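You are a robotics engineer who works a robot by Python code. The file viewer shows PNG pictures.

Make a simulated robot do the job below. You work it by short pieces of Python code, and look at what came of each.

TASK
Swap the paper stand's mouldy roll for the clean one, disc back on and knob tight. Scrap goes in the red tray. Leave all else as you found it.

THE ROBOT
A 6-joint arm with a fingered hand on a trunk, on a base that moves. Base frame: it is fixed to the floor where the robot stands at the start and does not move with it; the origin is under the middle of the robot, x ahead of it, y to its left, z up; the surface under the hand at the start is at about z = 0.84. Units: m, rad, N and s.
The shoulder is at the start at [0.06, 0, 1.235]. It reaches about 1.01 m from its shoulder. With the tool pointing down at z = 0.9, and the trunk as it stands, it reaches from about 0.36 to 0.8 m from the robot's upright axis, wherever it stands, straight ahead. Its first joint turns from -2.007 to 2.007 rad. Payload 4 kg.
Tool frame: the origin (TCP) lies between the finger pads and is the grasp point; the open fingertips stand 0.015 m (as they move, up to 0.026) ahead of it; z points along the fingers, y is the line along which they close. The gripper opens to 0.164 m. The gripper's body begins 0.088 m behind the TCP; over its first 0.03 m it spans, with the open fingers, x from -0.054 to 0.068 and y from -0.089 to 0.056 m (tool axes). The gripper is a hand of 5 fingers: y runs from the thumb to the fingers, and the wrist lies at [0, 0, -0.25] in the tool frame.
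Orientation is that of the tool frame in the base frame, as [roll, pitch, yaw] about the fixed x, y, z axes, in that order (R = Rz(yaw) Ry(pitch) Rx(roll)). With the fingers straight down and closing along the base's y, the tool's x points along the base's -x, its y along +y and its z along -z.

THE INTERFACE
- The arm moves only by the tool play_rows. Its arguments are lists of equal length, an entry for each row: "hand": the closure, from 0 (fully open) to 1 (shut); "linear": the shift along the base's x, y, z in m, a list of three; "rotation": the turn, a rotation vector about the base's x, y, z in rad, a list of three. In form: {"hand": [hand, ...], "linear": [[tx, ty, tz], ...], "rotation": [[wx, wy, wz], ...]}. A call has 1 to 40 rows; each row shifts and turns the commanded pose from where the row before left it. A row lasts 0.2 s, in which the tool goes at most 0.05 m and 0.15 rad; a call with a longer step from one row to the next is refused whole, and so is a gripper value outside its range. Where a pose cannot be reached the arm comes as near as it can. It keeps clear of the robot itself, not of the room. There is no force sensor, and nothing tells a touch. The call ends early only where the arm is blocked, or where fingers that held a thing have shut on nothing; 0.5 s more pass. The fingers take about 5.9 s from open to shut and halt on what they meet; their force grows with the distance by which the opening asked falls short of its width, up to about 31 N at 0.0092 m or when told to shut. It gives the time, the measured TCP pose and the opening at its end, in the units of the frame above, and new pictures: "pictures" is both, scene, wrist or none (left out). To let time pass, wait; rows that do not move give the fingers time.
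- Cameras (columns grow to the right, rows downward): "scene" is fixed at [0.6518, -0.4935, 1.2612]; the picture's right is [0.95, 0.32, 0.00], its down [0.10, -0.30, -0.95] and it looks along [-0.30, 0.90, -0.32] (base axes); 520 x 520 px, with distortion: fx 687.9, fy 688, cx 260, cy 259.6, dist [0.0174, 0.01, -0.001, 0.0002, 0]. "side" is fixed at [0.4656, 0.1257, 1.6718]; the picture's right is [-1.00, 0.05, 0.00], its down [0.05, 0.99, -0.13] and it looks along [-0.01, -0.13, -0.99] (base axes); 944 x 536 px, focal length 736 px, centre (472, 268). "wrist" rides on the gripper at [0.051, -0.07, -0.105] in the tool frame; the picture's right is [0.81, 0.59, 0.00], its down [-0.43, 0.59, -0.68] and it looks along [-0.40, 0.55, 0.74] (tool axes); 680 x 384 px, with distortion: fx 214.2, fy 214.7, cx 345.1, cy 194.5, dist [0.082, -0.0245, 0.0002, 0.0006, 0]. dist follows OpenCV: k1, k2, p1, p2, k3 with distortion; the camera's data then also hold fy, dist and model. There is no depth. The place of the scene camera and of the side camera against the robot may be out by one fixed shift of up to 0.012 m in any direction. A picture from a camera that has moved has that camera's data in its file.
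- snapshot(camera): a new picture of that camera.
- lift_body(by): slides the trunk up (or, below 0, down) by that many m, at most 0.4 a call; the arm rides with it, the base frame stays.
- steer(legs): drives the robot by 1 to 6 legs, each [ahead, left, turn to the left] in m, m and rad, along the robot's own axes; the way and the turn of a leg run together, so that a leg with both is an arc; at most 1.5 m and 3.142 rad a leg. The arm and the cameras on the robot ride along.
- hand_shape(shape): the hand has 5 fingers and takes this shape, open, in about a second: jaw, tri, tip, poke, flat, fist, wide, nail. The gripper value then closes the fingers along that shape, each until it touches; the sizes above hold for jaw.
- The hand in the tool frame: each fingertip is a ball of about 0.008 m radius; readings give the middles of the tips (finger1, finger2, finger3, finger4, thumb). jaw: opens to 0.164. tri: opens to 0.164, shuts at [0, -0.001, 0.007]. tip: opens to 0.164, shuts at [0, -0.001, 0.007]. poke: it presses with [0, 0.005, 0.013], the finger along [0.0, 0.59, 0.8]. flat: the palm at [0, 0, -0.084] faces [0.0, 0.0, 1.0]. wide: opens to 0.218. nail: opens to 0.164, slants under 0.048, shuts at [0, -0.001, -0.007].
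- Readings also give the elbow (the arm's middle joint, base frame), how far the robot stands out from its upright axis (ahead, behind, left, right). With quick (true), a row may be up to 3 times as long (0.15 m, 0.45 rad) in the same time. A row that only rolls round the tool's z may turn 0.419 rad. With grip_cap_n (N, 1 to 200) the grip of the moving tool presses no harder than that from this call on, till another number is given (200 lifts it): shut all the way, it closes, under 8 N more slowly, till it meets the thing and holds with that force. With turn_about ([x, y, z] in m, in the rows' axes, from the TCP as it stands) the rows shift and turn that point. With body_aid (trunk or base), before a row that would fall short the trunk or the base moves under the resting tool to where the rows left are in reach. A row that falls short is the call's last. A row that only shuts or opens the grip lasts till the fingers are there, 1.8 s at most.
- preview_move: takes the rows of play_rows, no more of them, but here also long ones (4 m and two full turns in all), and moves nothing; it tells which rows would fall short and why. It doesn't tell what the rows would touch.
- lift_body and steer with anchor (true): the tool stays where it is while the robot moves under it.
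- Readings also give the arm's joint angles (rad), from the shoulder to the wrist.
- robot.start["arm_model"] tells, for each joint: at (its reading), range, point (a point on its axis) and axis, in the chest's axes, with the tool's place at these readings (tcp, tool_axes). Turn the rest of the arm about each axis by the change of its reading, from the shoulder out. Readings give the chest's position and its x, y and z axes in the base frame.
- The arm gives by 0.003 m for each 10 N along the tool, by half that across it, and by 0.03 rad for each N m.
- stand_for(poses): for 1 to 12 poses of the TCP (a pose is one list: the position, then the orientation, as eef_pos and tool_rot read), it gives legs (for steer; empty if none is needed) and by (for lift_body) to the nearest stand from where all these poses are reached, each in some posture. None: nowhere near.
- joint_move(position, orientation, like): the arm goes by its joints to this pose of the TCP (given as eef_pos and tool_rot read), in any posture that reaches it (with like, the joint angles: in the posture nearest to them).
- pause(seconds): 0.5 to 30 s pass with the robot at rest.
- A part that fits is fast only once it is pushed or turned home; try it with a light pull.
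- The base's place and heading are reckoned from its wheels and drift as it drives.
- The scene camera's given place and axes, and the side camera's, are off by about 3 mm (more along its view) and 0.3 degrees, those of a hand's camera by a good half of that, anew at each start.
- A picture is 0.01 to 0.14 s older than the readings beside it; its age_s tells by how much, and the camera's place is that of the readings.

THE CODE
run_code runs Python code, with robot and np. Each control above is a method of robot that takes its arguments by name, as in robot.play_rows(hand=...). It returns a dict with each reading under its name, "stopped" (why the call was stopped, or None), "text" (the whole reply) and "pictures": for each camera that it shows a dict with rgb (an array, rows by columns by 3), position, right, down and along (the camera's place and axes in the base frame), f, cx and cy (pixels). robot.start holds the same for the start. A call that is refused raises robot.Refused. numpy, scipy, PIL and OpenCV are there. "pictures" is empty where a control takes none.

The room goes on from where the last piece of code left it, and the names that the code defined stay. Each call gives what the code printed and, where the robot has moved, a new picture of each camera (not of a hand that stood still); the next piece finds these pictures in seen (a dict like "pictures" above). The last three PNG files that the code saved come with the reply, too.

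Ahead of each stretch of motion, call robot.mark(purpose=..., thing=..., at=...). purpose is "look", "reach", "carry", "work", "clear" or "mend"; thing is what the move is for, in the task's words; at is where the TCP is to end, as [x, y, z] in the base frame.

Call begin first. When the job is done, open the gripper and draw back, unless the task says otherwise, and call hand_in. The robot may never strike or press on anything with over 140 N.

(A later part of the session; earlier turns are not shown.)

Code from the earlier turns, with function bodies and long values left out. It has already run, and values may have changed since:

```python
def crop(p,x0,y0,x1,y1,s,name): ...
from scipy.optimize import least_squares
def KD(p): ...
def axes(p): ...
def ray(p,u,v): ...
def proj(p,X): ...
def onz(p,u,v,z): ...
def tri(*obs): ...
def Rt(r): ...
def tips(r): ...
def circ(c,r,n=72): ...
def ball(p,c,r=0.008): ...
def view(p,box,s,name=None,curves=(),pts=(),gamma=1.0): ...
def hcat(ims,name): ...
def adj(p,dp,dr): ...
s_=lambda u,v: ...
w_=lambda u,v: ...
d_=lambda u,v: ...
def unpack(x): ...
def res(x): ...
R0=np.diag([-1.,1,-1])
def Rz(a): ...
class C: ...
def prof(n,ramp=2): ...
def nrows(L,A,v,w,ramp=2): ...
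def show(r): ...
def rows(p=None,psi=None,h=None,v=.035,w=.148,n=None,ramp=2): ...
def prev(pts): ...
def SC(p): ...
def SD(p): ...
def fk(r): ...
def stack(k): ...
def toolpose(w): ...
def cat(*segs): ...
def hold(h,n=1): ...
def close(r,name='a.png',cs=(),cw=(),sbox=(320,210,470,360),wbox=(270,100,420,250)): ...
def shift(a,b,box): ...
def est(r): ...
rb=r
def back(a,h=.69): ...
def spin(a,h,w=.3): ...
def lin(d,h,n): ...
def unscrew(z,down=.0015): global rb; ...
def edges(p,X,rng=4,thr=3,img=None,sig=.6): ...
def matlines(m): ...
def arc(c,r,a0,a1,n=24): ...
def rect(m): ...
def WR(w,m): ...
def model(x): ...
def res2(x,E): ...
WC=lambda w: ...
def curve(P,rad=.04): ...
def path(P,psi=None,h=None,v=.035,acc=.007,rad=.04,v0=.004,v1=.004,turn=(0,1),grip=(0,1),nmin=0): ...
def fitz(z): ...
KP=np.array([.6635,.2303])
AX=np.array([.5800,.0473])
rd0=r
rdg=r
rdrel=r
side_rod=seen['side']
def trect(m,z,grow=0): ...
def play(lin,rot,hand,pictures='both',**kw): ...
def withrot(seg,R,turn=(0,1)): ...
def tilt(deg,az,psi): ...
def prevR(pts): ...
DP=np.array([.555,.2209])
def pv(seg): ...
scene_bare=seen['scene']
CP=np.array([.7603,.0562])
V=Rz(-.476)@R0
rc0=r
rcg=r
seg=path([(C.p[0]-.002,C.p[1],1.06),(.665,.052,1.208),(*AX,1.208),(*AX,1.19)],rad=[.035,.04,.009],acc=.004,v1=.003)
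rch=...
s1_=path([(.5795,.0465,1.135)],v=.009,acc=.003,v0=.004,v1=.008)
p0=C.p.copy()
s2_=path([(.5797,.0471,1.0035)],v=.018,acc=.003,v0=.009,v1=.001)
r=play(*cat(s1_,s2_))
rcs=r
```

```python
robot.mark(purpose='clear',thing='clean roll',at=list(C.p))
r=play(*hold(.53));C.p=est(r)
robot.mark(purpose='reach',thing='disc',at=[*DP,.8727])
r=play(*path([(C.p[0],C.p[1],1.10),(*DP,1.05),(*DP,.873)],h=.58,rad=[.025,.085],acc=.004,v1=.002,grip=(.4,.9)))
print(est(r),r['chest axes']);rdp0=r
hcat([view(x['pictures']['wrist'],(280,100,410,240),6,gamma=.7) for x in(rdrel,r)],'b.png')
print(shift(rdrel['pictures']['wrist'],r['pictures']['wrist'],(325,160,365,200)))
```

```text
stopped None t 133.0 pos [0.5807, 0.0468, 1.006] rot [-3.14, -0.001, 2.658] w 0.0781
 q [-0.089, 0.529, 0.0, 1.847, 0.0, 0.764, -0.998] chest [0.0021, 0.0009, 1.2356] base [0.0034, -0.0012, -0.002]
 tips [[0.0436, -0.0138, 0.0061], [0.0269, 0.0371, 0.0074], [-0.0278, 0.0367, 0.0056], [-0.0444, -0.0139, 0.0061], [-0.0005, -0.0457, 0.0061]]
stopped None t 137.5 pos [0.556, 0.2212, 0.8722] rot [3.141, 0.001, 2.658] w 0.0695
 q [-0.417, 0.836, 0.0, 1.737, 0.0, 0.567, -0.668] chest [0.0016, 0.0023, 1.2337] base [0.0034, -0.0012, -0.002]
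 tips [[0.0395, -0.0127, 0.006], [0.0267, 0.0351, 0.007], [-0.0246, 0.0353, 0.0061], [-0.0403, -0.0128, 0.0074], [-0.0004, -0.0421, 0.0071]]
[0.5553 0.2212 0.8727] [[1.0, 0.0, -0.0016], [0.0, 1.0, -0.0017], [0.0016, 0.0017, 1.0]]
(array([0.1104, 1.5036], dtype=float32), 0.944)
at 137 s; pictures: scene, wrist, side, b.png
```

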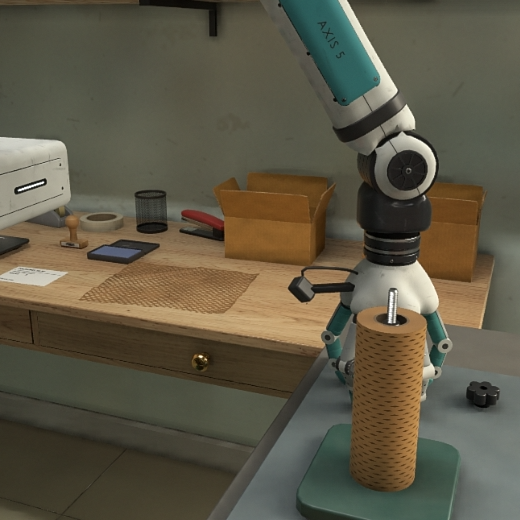

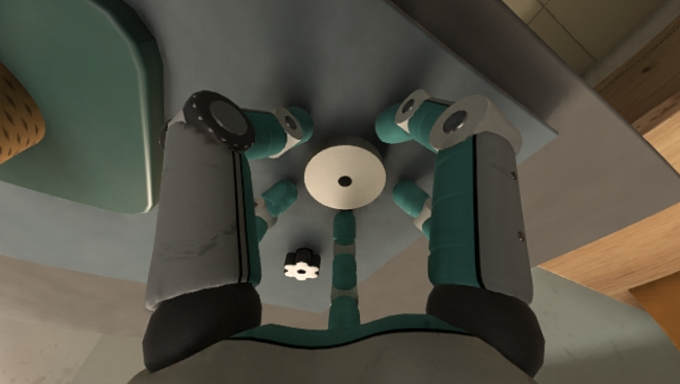

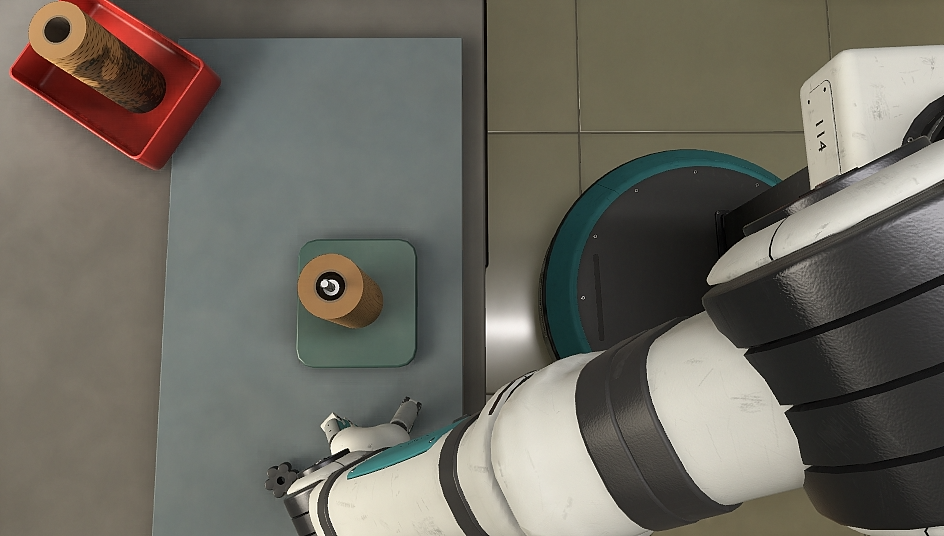

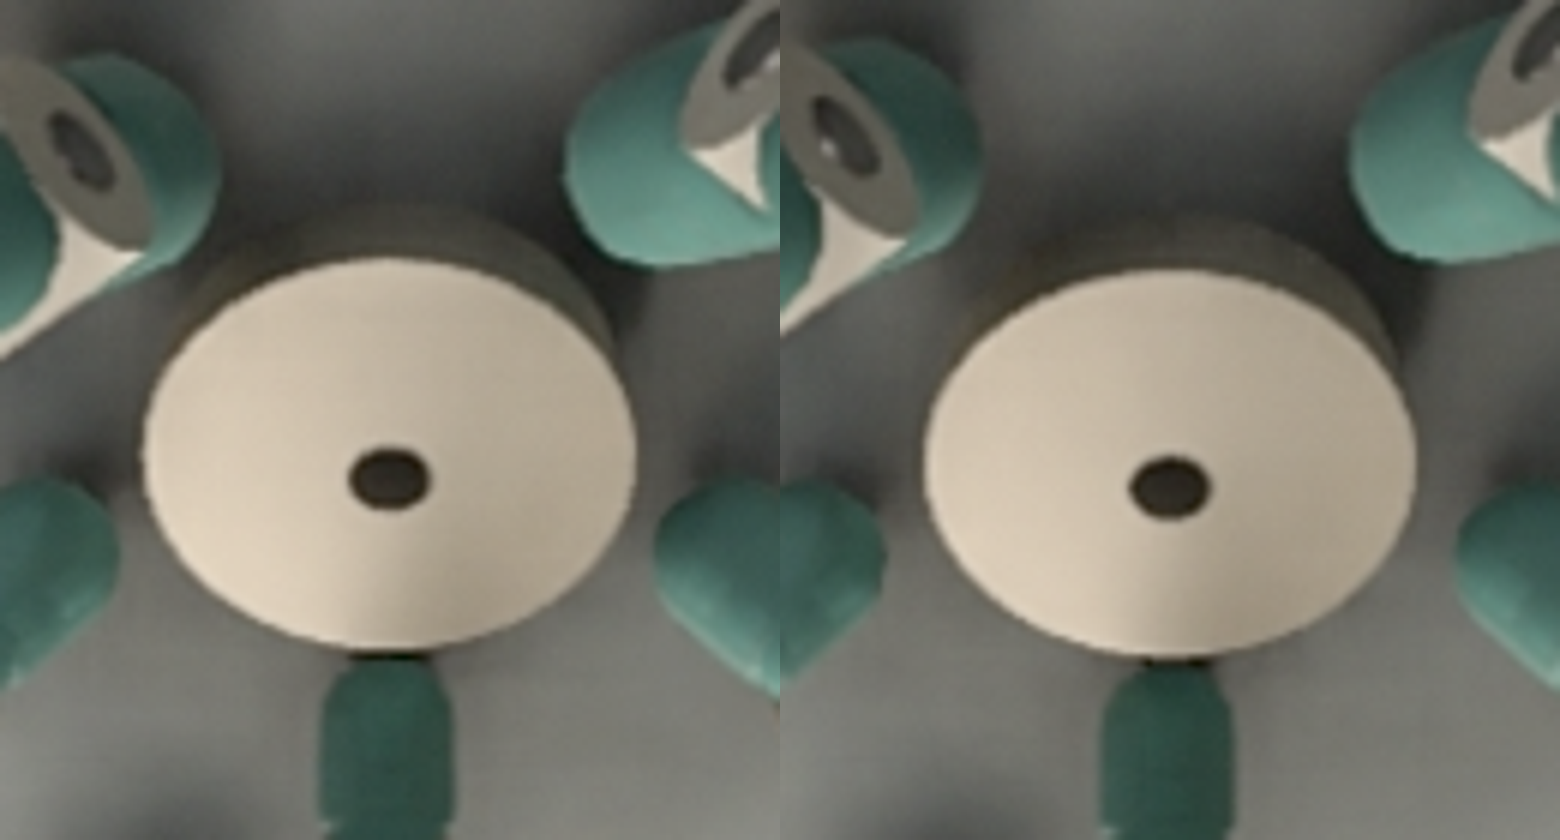

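```python
side_new=seen['side'];scene_new=seen['scene']
r=play(*cat(hold(.77),hold(.77,2)),grip_cap_n=10);rdp=r;C.p=est(r)
robot.mark(purpose='carry',thing='disc',at=[*AX,1.038])
r=play(*path([(C.p[0],C.p[1],1.07),(*AX,1.098),(*AX,1.069)],rad=[.085,.014],acc=.004,v1=.002));rdh=r
print(est(r),r['chest axes']);close(r,wbox=(270,80,420,230))
```

```text
stopped None t 139.6 pos [0.5531, 0.2207, 0.8713] rot [3.141, -0.001, 2.658] w 0.0464
 q [-0.419, 0.836, 0.0, 1.738, 0.0, 0.565, -0.668] chest [0.0015, 0.0023, 1.2337] base [0.0034, -0.0012, -0.002]
 tips [[0.0288, -0.0091, 0.0064], [0.0188, 0.0261, 0.0053], [-0.0184, 0.0253, 0.0055], [-0.0281, -0.0088, 0.0063], [0.0002, -0.0299, 0.0064]]
stopped None t 143.7 pos [0.5798, 0.0479, 1.0669] rot [-3.14, -0.001, 2.658] w 0.0464
 q [-0.089, 0.426, 0.0, 1.82, 0.0, 0.895, -0.998] chest [0.0022, 0.0003, 1.236] base [0.0034, -0.0012, -0.002]
 tips [[0.0288, -0.0091, 0.0064], [0.0187, 0.0249, 0.0051], [-0.0172, 0.0252, 0.0054], [-0.0293, -0.0089, 0.0054], [0.0002, -0.0299, 0.0064]]
[0.5807 0.0477 1.0672] [[1.0, 0.0, -0.0015], [0.0, 1.0, -0.001], [0.0015, 0.001, 1.0]]
at 144 s; pictures: scene, wrist, side, a.png
```

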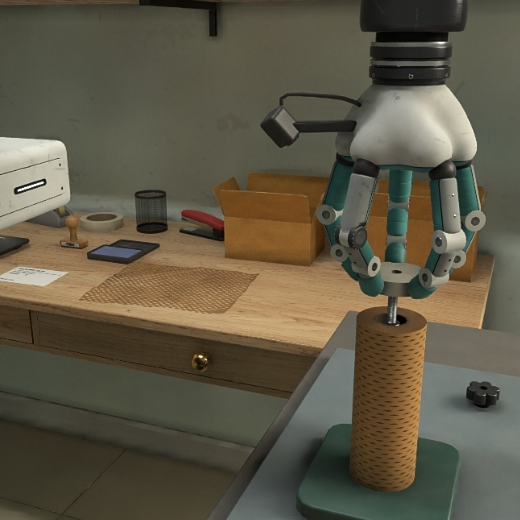

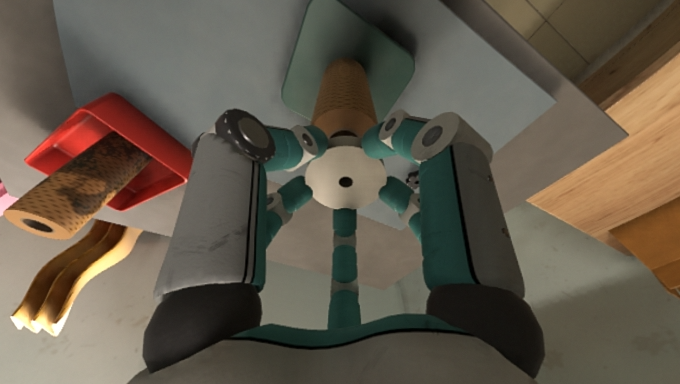

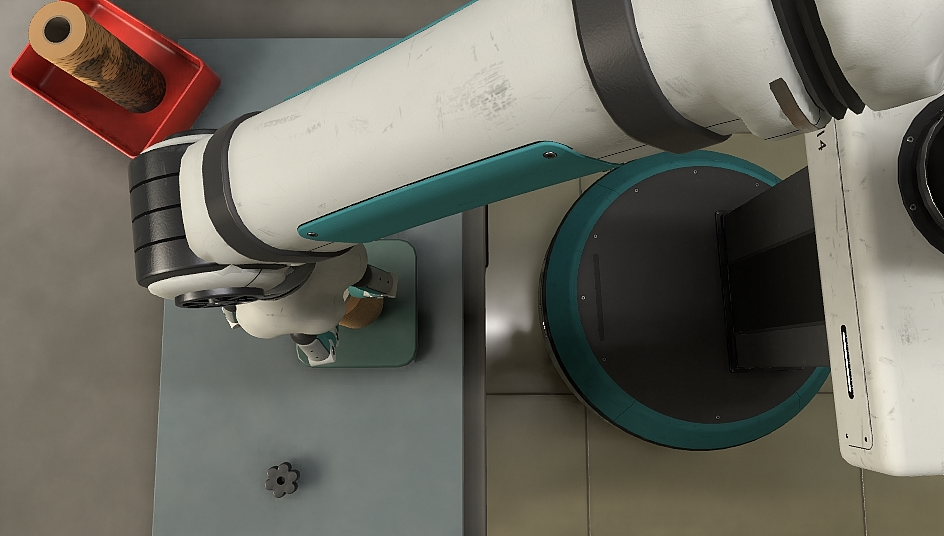

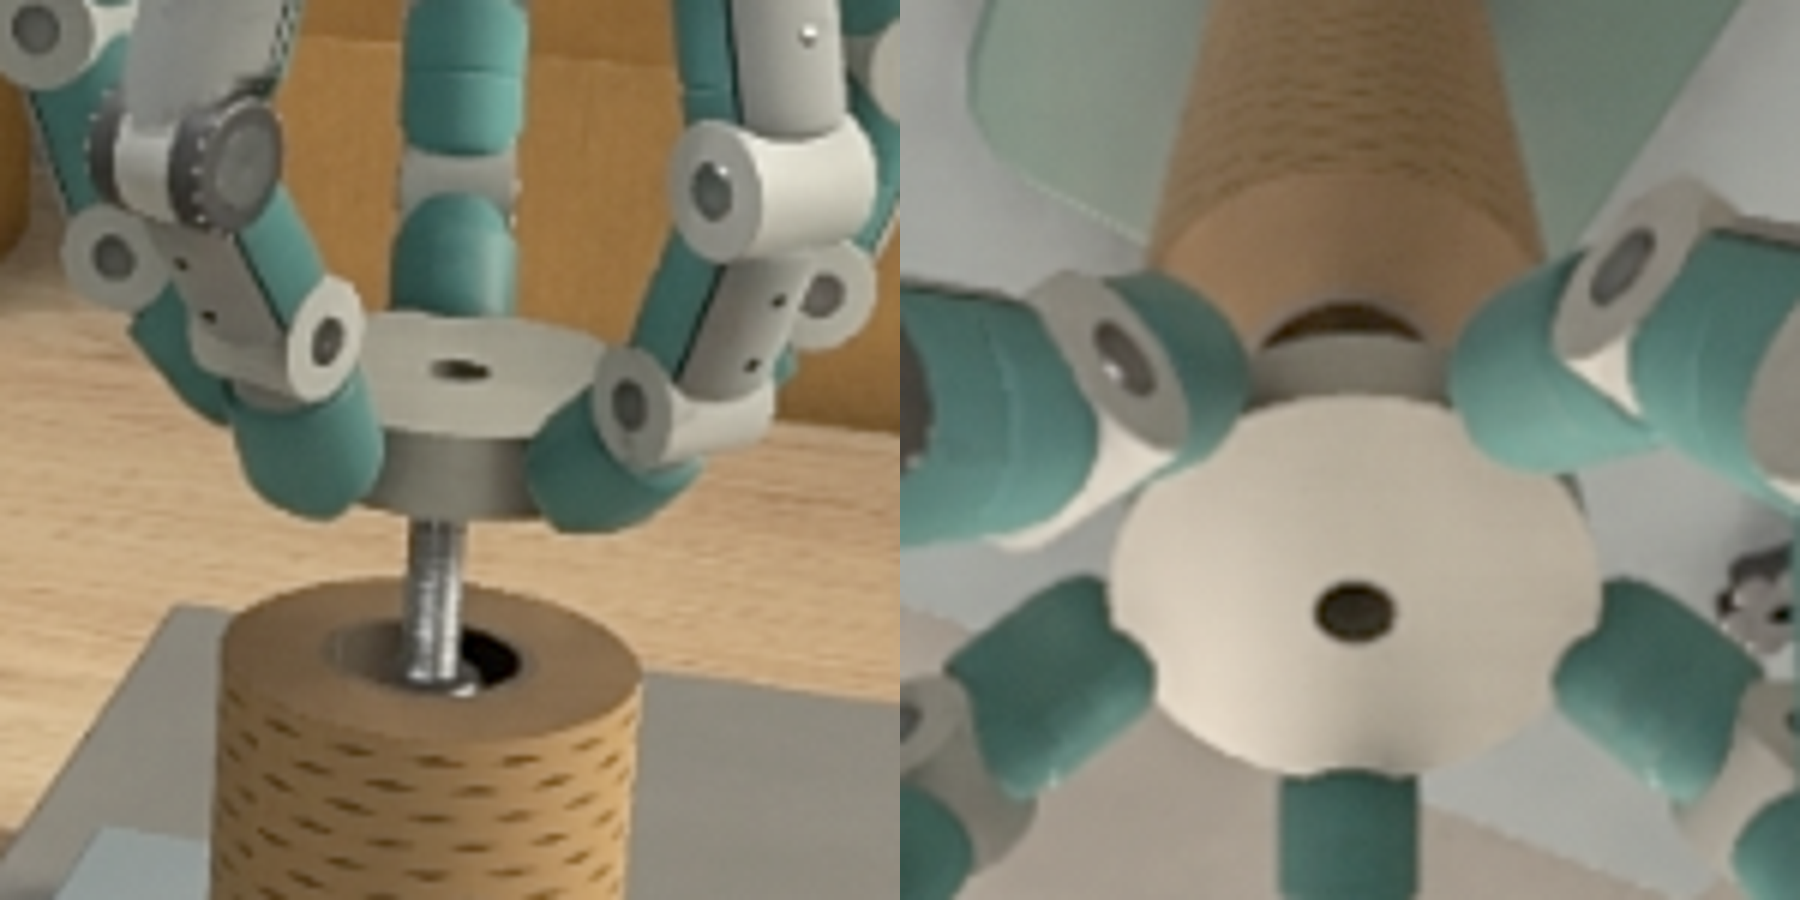

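```python
def fitcirc(p,c,z,rad,a0=0,a1=355,n=60,rng=3,freer=True,thr=3):
    x=np.r_[c,rad]
    for it in range(3):
        i,q,nn=edges(p,arc((x[0],x[1],z),x[2],a0,a1,n),rng if it==0 else min(rng,2),thr)
        f=lambda y:np.r_[((proj(p,arc((y[0],y[1],z),y[2],a0,a1,n)[i])-q)*nn).sum(1),(y[2]-rad)*(1 if freer else 1e5)]
        F=least_squares(f,x,loss='soft_l1',f_scale=.3,x_scale=.001);x=F.x
    return x,len(i),np.round(np.median(np.abs(F.fun)),2)
p=SD(side_new)
print('side roll out',fitcirc(p,AX,1.0233,.0287,-130,100));print('side roll in',fitcirc(p,AX,1.0233,.0128,rng=2))
print('side shoulder',fitcirc(p,AX,1.0205,.007,40,250,rng=1.6));print('side stud',fitcirc(p,AX,1.05,.003,rng=1.6,n=24))
print('stud moved',shift(side_rod,side_new,(318,276,342,298)),shift(scene_bare,scene_new,(386,296,400,312)))
for nm,rr in(('rd0',rd0),('rdg',rdg),('rcs',rcs)):
    print(nm,'stud top',fitcirc(WC(rr['pictures']['wrist']),AX,1.05,.003,rng=3,n=24))
def offs(r,z,rad,c0=AX):
    w=WC(r['pictures']['wrist']);s=SC(r['pictures']['scene'])
    az=np.degrees(np.arctan2(*(w['position'][:2]-AX)[::-1]));rw=w['right'][:2]/np.linalg.norm(w['right'][:2])
    ro=fitcirc(w,AX,1.0233,.0287,az-55,az+55,freer=False,thr=1.5);ho=fitcirc(w,c0,z,rad,n=30,rng=4)
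    hs=fitcirc(s,c0,z,rad,n=30,rng=3)
    print('wrist roll',ro,'hole',ho,'scene hole',hs,'right',rw,'lateral',(ho[0]-ro[0])[:2]@rw,sep='\n ')
    return w,s,ro[0],ho[0],hs[0],rw
w,s,ro,ho,hs,rw=offs(r,1.0655,.0045,AX+[.002,.001])
print('wrist core',fitcirc(w,AX,1.0233,.0128,207-45,207+45,freer=False,rng=2))
def vline(p,c,rad,z0,z1):
    d=np.array(c)-p['position'][:2];D=np.linalg.norm(d);d/=D;t=np.array([d[1],-d[0]]);o=[]
    for sg in(-1,1):
        X=np.c_[np.tile(c+sg*rad*t,(25,1)),np.linspace(z0,z1,25)];i,q,n=edges(p,X,2.5,2)
        v=[]
        for u in q:
            _,e=ray(p,*u);v.append(D*(e[:2]@t)/(e[:2]@d))
        o.append(np.median(v))
    return np.round(np.mean(o),5),np.round((o[1]-o[0])/2,5),t
print('scene rod',vline(SC(scene_bare),AX,.0118,.89,1.0),'stud',vline(SC(scene_bare),AX,.004,1.025,1.047),vline(s,AX,.004,1.033,1.040))
hcat([view(s,(370,250,425,330),10,None,[circ([*hs[:2],1.0655],hs[2],24)]),view(w,(305,100,385,200),8,None,[circ([*ho[:2],1.0655],ho[2],24),circ([*ro[:2],1.0233],ro[2])])],'a.png')
```

```text
side roll out (array([0.5798, 0.0453, 0.0287]), 59, np.float64(0.1))
side roll in (array([0.58  , 0.0452, 0.0128]), 60, np.float64(0.01))
side shoulder (array([0.5798, 0.0461, 0.007 ]), 60, np.float64(0.02))
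side stud (array([0.58 , 0.046, 0.003]), 22, np.float64(0.09))
stud moved (array([-0.0127, -0.0492], dtype=float32), 0.993) (array([-0.1078,  1.079 ], dtype=float32), 0.866)
rd0 stud top (array([0.5798, 0.0477, 0.0029]), 24, np.float64(0.1))
rdg stud top (array([0.5786, 0.0468, 0.0029]), 24, np.float64(0.1))
rcs stud top (array([0.5803, 0.0477, 0.003 ]), 24, np.float64(0.09))
wrist roll
 (array([0.5802, 0.0468, 0.0287]), 49, np.float64(0.18))
 hole
 (array([0.5809, 0.0483, 0.0043]), 30, np.float64(0.01))
 scene hole
 (array([0.5816, 0.0467, 0.004 ]), 30, np.float64(0.09))
 right
 [-0.4431  0.8965]
 lateral
 0.0011146221976542372
wrist core (array([0.5801, 0.0468, 0.0128]), 59, np.float64(0.1))
scene rod (np.float64(7e-05), np.float64(0.0118), array([0.993 , 0.1178])) stud (np.float64(0.00047), np.float64(0.00286), array([0.993 , 0.1178])) (np.float64(-1e-05), np.float64(0.00384), array([0.993 , 0.1178]))
at 144 s; pictures: a.png
```

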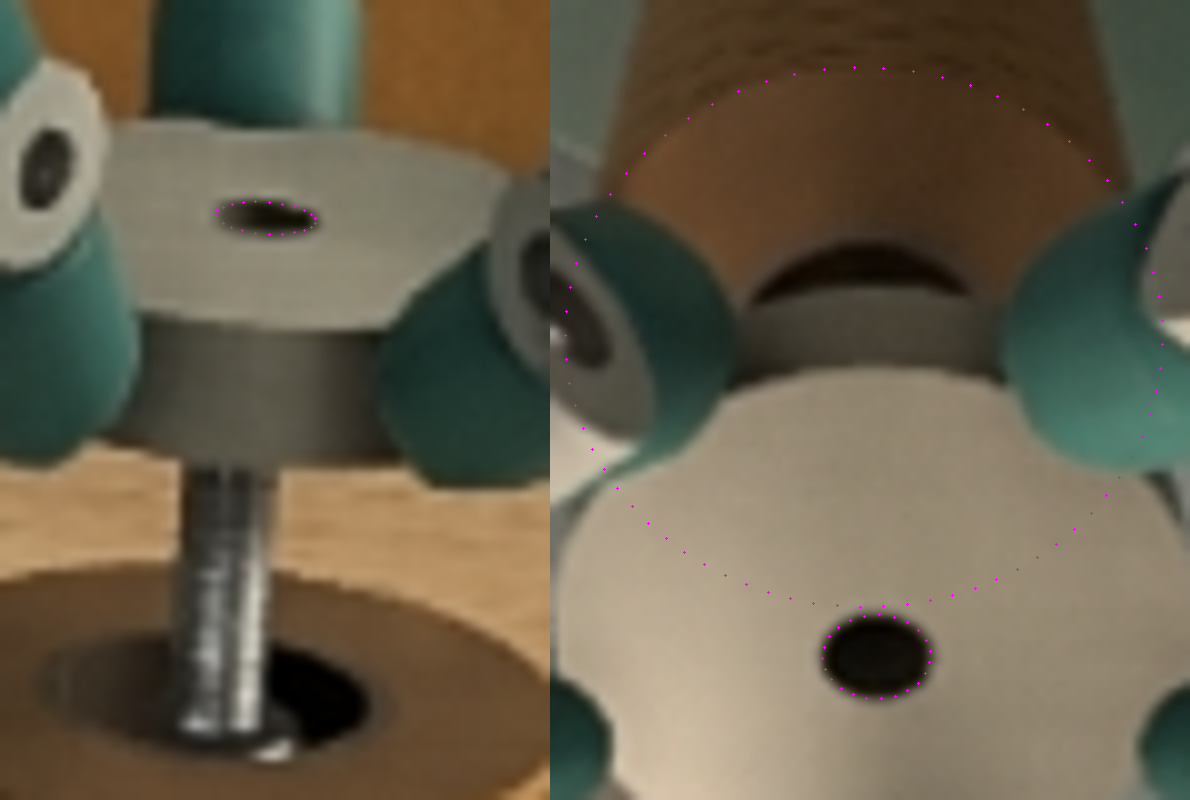

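```python
def offs(r,z,rad,c0=AX,name='a.png'):
    w=WC(r['pictures']['wrist']);s=SC(r['pictures']['scene']);t=np.array([.993,.1178])
    az=np.degrees(np.arctan2(*(w['position'][:2]-AX)[::-1]));rw=w['right'][:2]/np.linalg.norm(w['right'][:2])
    ro=fitcirc(w,AX,1.0233,.0287,az-55,az+55,freer=False,thr=1.5)[0];ho=fitcirc(w,c0,z,rad,n=30,rng=4)[0]
    hs=fitcirc(s,c0,z,rad,n=30,rng=3)[0]
    dw=ho[:2]-ro[:2]-[0,.0008];ds=hs[:2]-AX
    d=np.linalg.solve([t,rw],[ds@t,dw@rw]);print('wrist',dw*1e3,'scene',ds*1e3,'offset mm',d*1e3)
    hcat([view(s,(370,250,425,330),10,None,[circ([*hs[:2],z],hs[2],24)]),view(w,(305,100,385,200),8,None,[circ([*ho[:2],z],ho[2],24),circ([*ro[:2],1.0233],ro[2])],gamma=.7)],name)
    return d
C.p=est(r)
r=play(*lin([-.0013,-.001,-.0015],C.h,2));print(est(r),r['chest axes'])
d=offs(r,1.0637,.0043)
```

```text
stopped None t 144.4 pos [0.5799, 0.0456, 1.0657] rot [-3.14, -0.001, 2.658] w 0.0464
 q [-0.086, 0.424, 0.0, 1.826, 0.0, 0.89, -1.0] chest [0.0022, 0.0002, 1.236] base [0.0034, -0.0012, -0.002]
 tips [[0.0288, -0.0091, 0.0064], [0.0187, 0.0249, 0.0051], [-0.0172, 0.0252, 0.0054], [-0.0293, -0.0089, 0.0054], [0.0002, -0.0299, 0.0064]]
[0.5803 0.0457 1.0661] [[1.0, 0.0, -0.0015], [0.0, 1.0, -0.001], [0.0015, 0.001, 1.0]]
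wrist [-0.168  -0.2014] scene [ 0.2977 -1.9299] offset mm [ 0.0783 -0.0797]
at 144 s; pictures: scene, wrist, side, a.png
```

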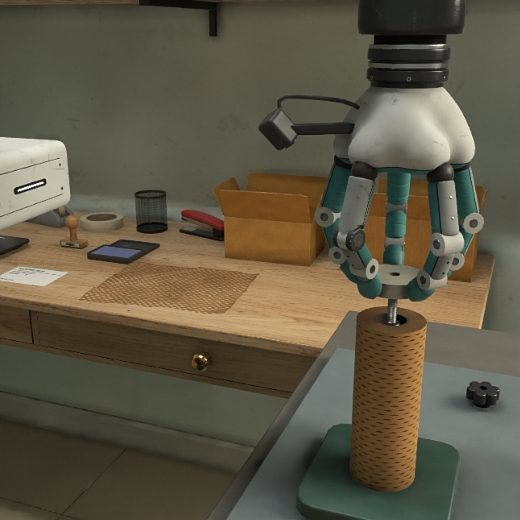

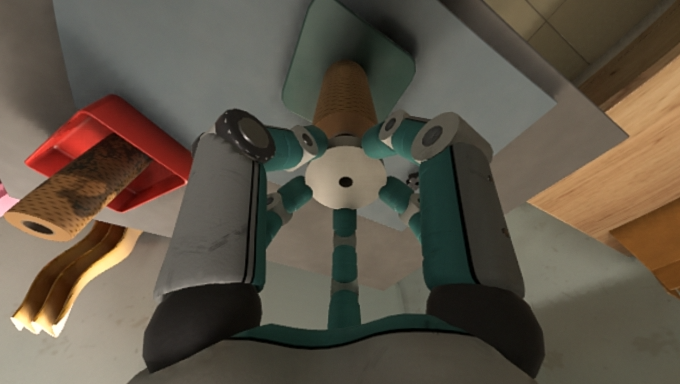

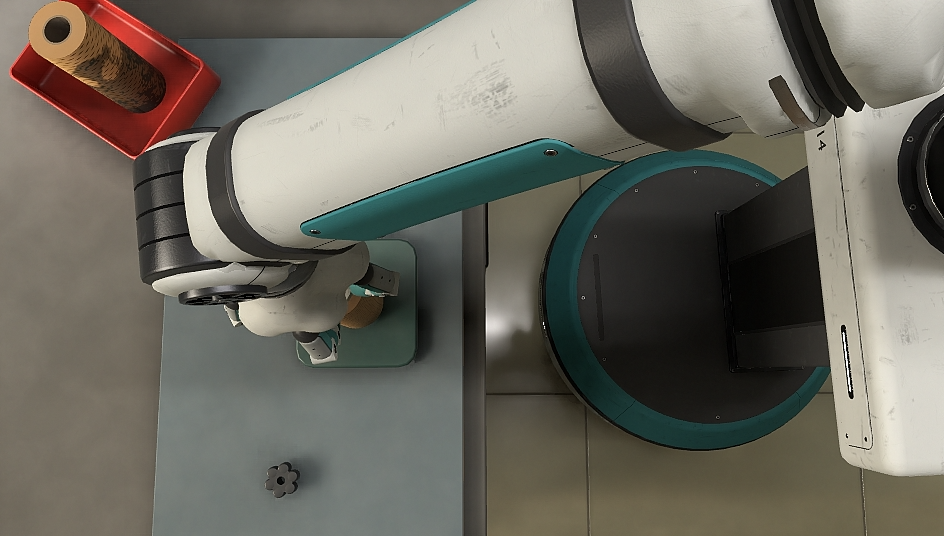

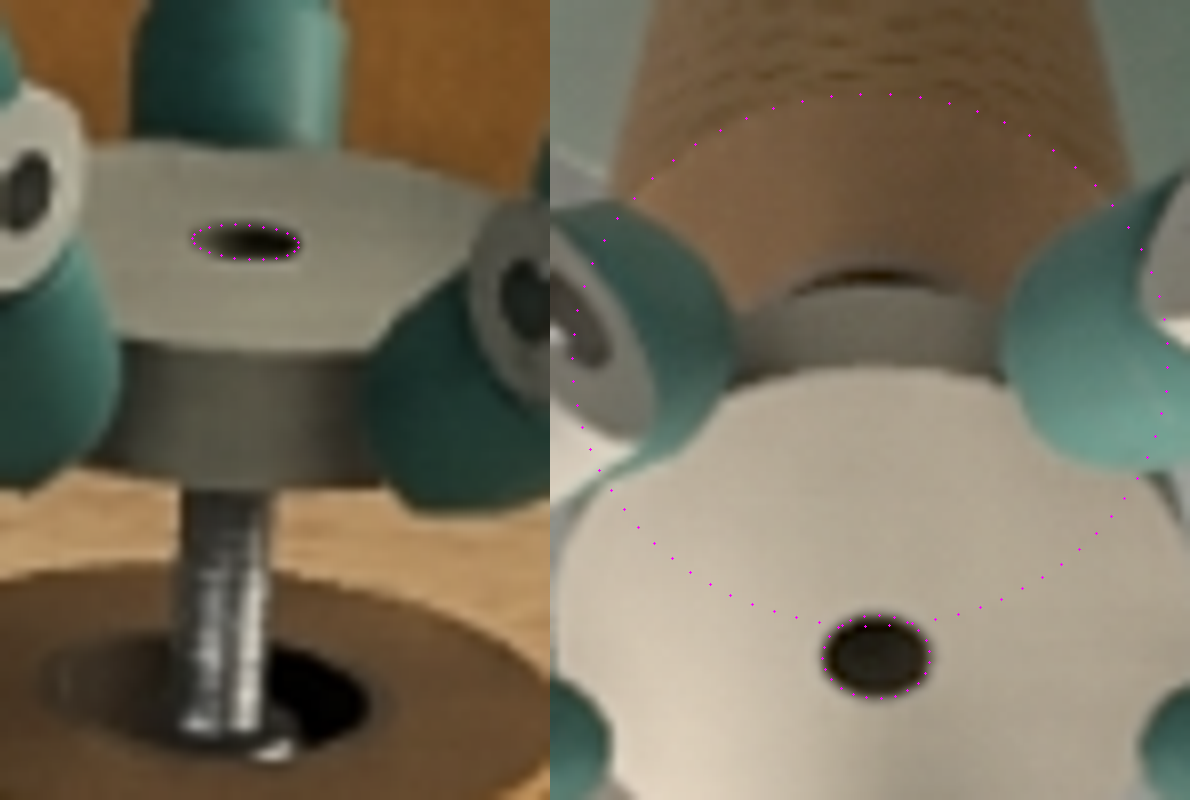

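```python
ra=r
r=play(*lin([0,0,-.006],C.h,4));print(est(r),r['chest axes'])
sh=shift(ra['pictures']['wrist'],r['pictures']['wrist'],(330,168,362,196))[0]
s=SC(r['pictures']['scene']);hs=fitcirc(s,AX,1.0575,.0043,n=30,rng=3);print(sh,hs)
if np.abs(sh).max()<.8 and abs(hs[0][1]-AX[1])<.005 and est(r)[2]<1.062:
    r=play(*path([C.p+[0,0,-.0228]],v=.006,acc=.002,v0=.003,v1=.001));print(est(r),r['chest axes'])
close(r,cs=[circ([*AX,1.0352],.026)],wbox=(270,80,420,230))
```

```text
stopped None t 145.6 pos [0.58, 0.0468, 1.0587] rot [-3.14, -0.001, 2.658] w 0.0464
 q [-0.087, 0.435, 0.0, 1.829, 0.0, 0.876, -1.0] chest [0.0023, 0.0003, 1.236] base [0.0034, -0.0012, -0.002]
 tips [[0.0288, -0.0091, 0.0064], [0.0187, 0.0249, 0.0051], [-0.0172, 0.0252, 0.0054], [-0.0293, -0.0089, 0.0054], [0.0002, -0.0299, 0.0064]]
[0.5803 0.0476 1.0587] [[1.0, 0.0, -0.0016], [0.0, 1.0, -0.001], [0.0016, 0.001, 1.0]]
[0.0191 0.0156] (array([0.5806, 0.0456, 0.0042]), 29, np.float64(0.02))
stopped None t 147.1 pos [0.5789, 0.0457, 1.0374] rot [-3.14, -0.001, 2.658] w 0.046
 q [-0.087, 0.471, 0.0, 1.838, -0.002, 0.831, -0.998] chest [0.0022, 0.0002, 1.236] base [0.0034, -0.0012, -0.002]
 tips [[0.0288, -0.0091, 0.0064], [0.0181, 0.0262, 0.006], [-0.0172, 0.0252, 0.0054], [-0.0293, -0.0089, 0.0054], [0.0002, -0.0299, 0.0064]]
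[0.5797 0.0459 1.0377] [[1.0, 0.0, -0.0015], [0.0, 1.0, -0.001], [0.0015, 0.001, 1.0]]
at 147 s; pictures: scene, wrist, side, a.png
```

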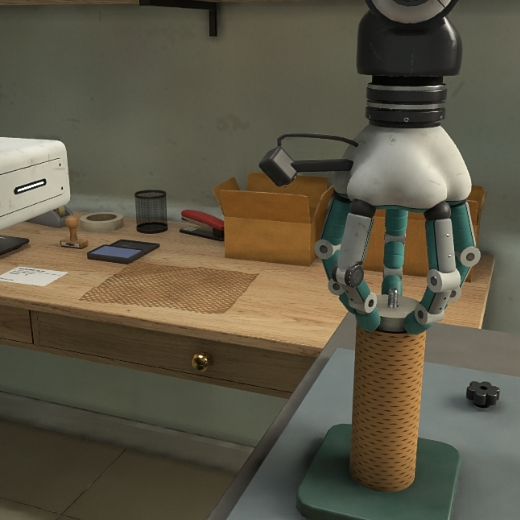

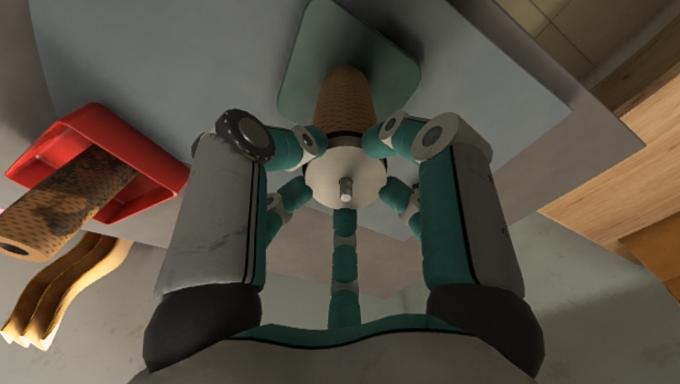

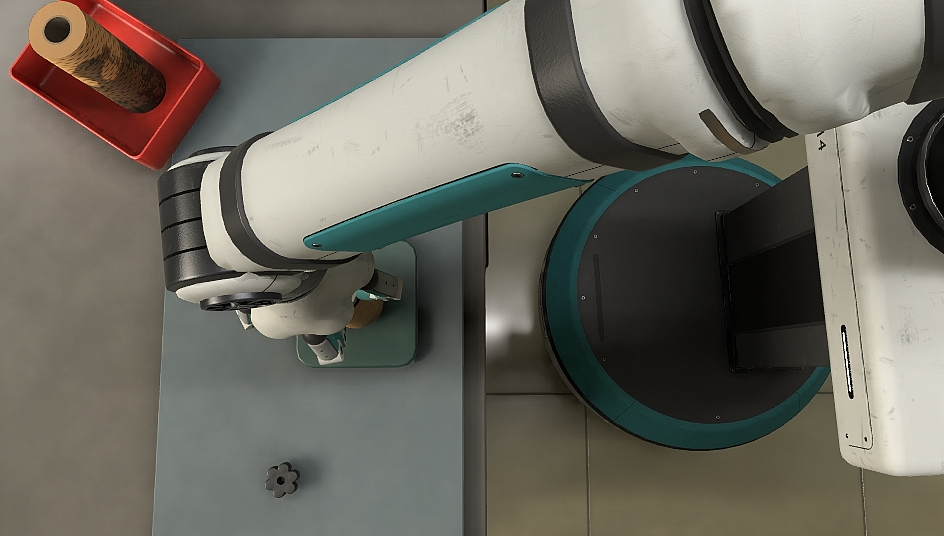

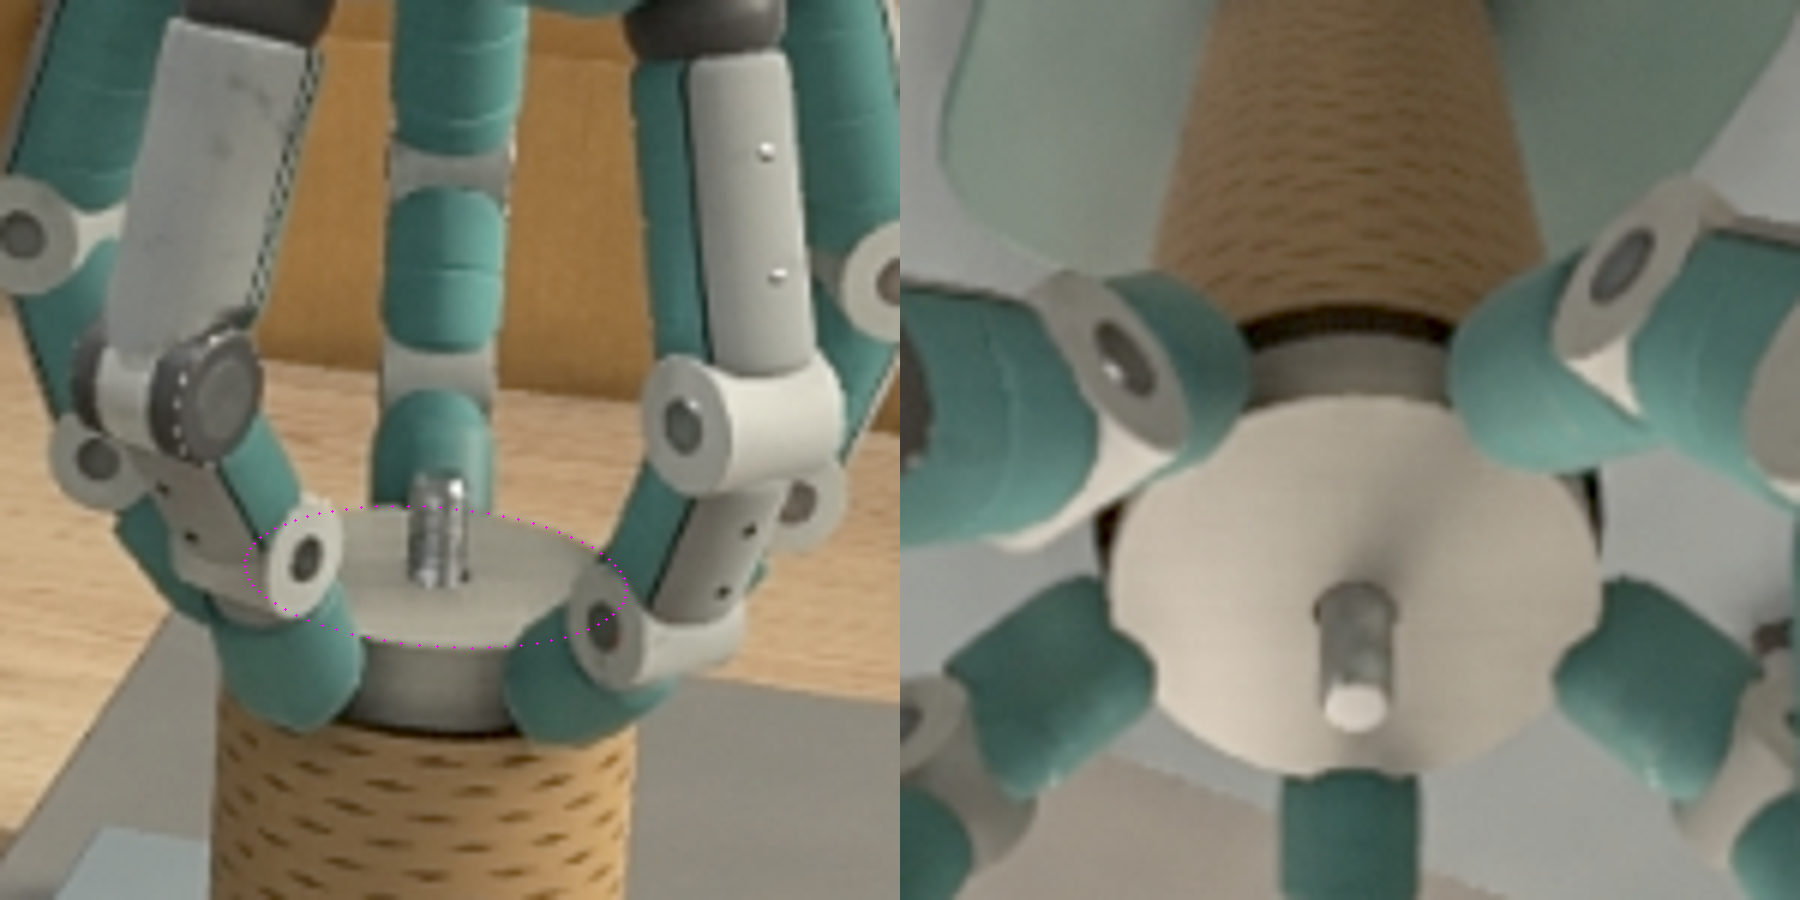

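```python
rdseat=r
robot.mark(purpose='clear',thing='disc',at=list(C.p))
r=play(*hold(.58));rdfree=r;C.p=est(r);C.psi=-.476
robot.mark(purpose='reach',thing='knob',at=[*KP,.8765])
r=play(*path([(C.p[0],C.p[1],1.098),(*KP,1.03),(*KP,.8765)],psi=-.734,h=.66,rad=[.025,.075],acc=.004,v1=.002,grip=(.35,.7),turn=(.2,.7)))
print(est(r),r['chest axes']);rkp0=r
hcat([view(x['pictures']['wrist'],(290,120,400,230),7,gamma=.6) for x in(rb,r)],'b.png')
w=WC(r['pictures']['wrist']);print(fitcirc(w,KP,.877,.004,n=30,rng=4),toolpose(r['pictures']['wrist'])[0])
```

```text
stopped None t 148.4 pos [0.5784, 0.0455, 1.0371] rot [-3.14, -0.001, 2.658] w 0.0675
 q [-0.087, 0.469, 0.0, 1.841, 0.0, 0.829, -1.0] chest [0.0022, 0.0002, 1.236] base [0.0034, -0.0012, -0.002]
 tips [[0.0403, -0.0132, 0.007], [0.025, 0.0334, 0.0071], [-0.0248, 0.0342, 0.0067], [-0.0399, -0.0131, 0.0071], [-0.0002, -0.0423, 0.0073]]
stopped None t 152.6 pos [0.6637, 0.2309, 0.8754] rot [-3.141, -0.004, 2.395] w 0.0559
 q [-0.361, 1.047, 0.0, 1.286, 0.003, 0.812, -0.466] chest [0.003, 0.0018, 1.2353] base [0.0034, -0.0012, -0.002]
 tips [[0.0351, -0.0108, 0.0077], [0.0212, 0.0285, 0.0071], [-0.0209, 0.0285, 0.006], [-0.0345, -0.011, 0.0067], [0.0, -0.0358, 0.0067]]
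[0.6637 0.2301 0.8755] [[1.0, 0.0, -0.0021], [0.0, 1.0, -0.0018], [0.0021, 0.0018, 1.0]]
(array([0.6622, 0.2294, 0.004 ]), 30, np.float64(0.02)) [0.6637 0.2294 0.8757]
at 153 s; pictures: scene, wrist, side, b.png
```

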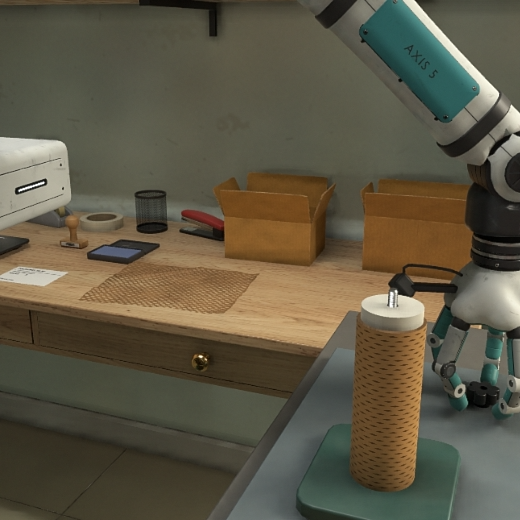

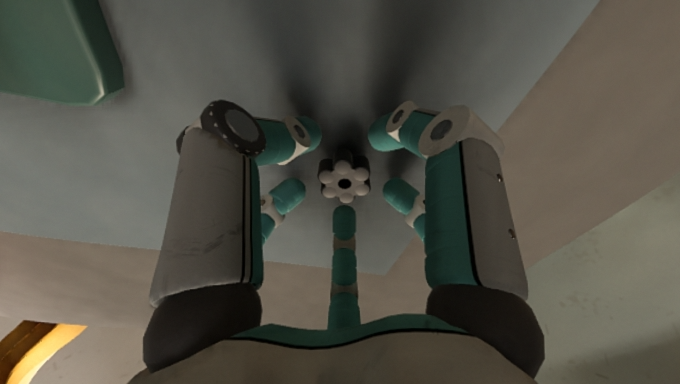

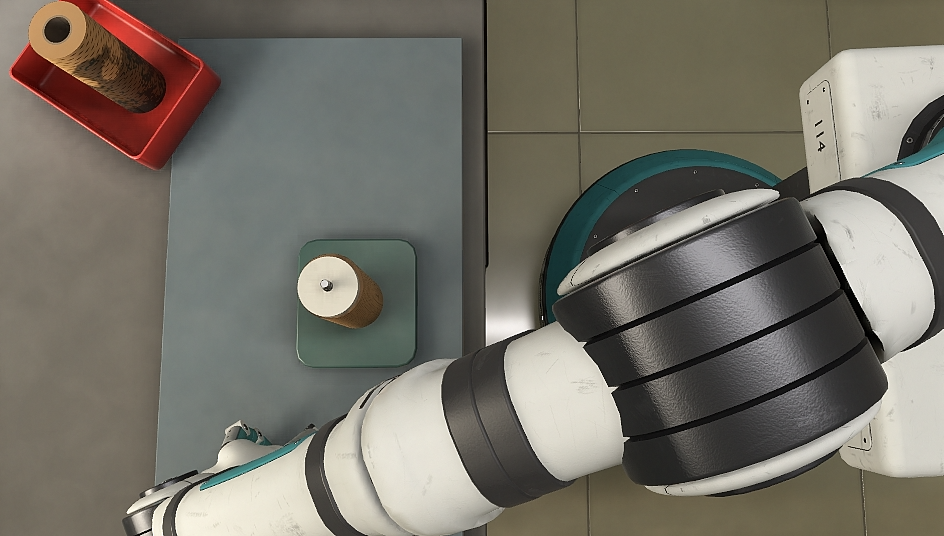

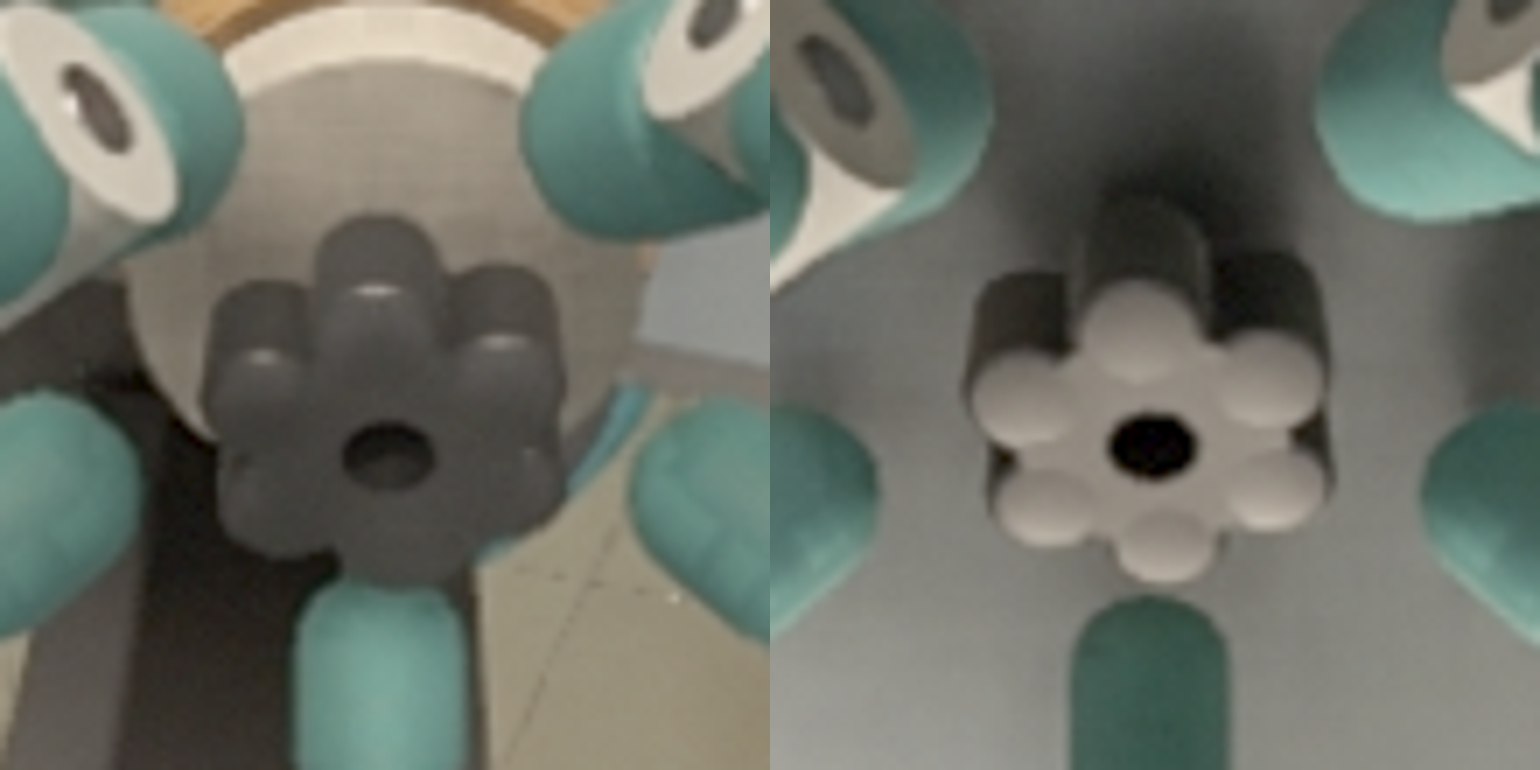

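```python
side_d2=seen['side'];scene_d2=seen['scene'];p=SD(side_d2)
DISC=fitcirc(p,AX,1.0352,.026,rng=2)[0];STUD=fitcirc(p,AX-[0,.001],1.05,.003,rng=1.6,n=24)[0];print('disc',DISC,'stud',STUD)
r=play(*cat(rows(C.p+[-.0007,0,0],None,.76,n=3),hold(.88),hold(.88,2)),grip_cap_n=10);rkp=r;C.p=est(r)
robot.mark(purpose='carry',thing='knob',at=[*AX,1.059])
r=play(*path([(C.p[0],C.p[1],1.06),(*AX,1.105),(.5795,.047,1.0745)],psi=-.476,rad=[.085,.015],acc=.004,v1=.002,turn=(.2,.7)));rkh=r
print(est(r),r['chest axes']);close(r,'b.png',sbox=(320,190,470,340),wbox=(270,90,420,240))
print('in hand',shift(rkp['pictures']['wrist'],r['pictures']['wrist'],(335,176,355,194)))
```

```text
disc [0.5801 0.0467 0.026 ] stud [0.5797 0.0463 0.0028]
stopped None t 155.2 pos [0.6633, 0.2306, 0.8748] rot [-3.141, -0.004, 2.395] w 0.0281
 q [-0.363, 1.045, 0.0, 1.29, 0.003, 0.808, -0.464] chest [0.003, 0.0018, 1.2353] base [0.0034, -0.0012, -0.002]
 tips [[0.0203, -0.0064, 0.0073], [0.0126, 0.0183, 0.0068], [-0.0137, 0.0182, 0.0063], [-0.0214, -0.0069, 0.0068], [0.0006, -0.0196, 0.0055]]
stopped None t 159.5 pos [0.5781, 0.0473, 1.0754] rot [-3.141, 0.002, 2.658] w 0.028
 q [-0.091, 0.407, 0.0, 1.824, -0.003, 0.909, -0.995] chest [0.0013, 0.0016, 1.2349] base [0.0034, -0.0012, -0.002]
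 tips [[0.02, -0.0072, 0.0078], [0.0127, 0.0197, 0.0073], [-0.0137, 0.0182, 0.0063], [-0.0221, -0.006, 0.007], [0.0006, -0.0196, 0.0055]]
[0.5785 0.0472 1.0757] [[1.0, 0.0, -0.0015], [0.0, 1.0, -0.001], [0.0015, 0.001, 1.0]]
in hand (array([0.9116, 0.3032], dtype=float32), 0.936)
at 159 s; pictures: scene, wrist, side, b.png
```

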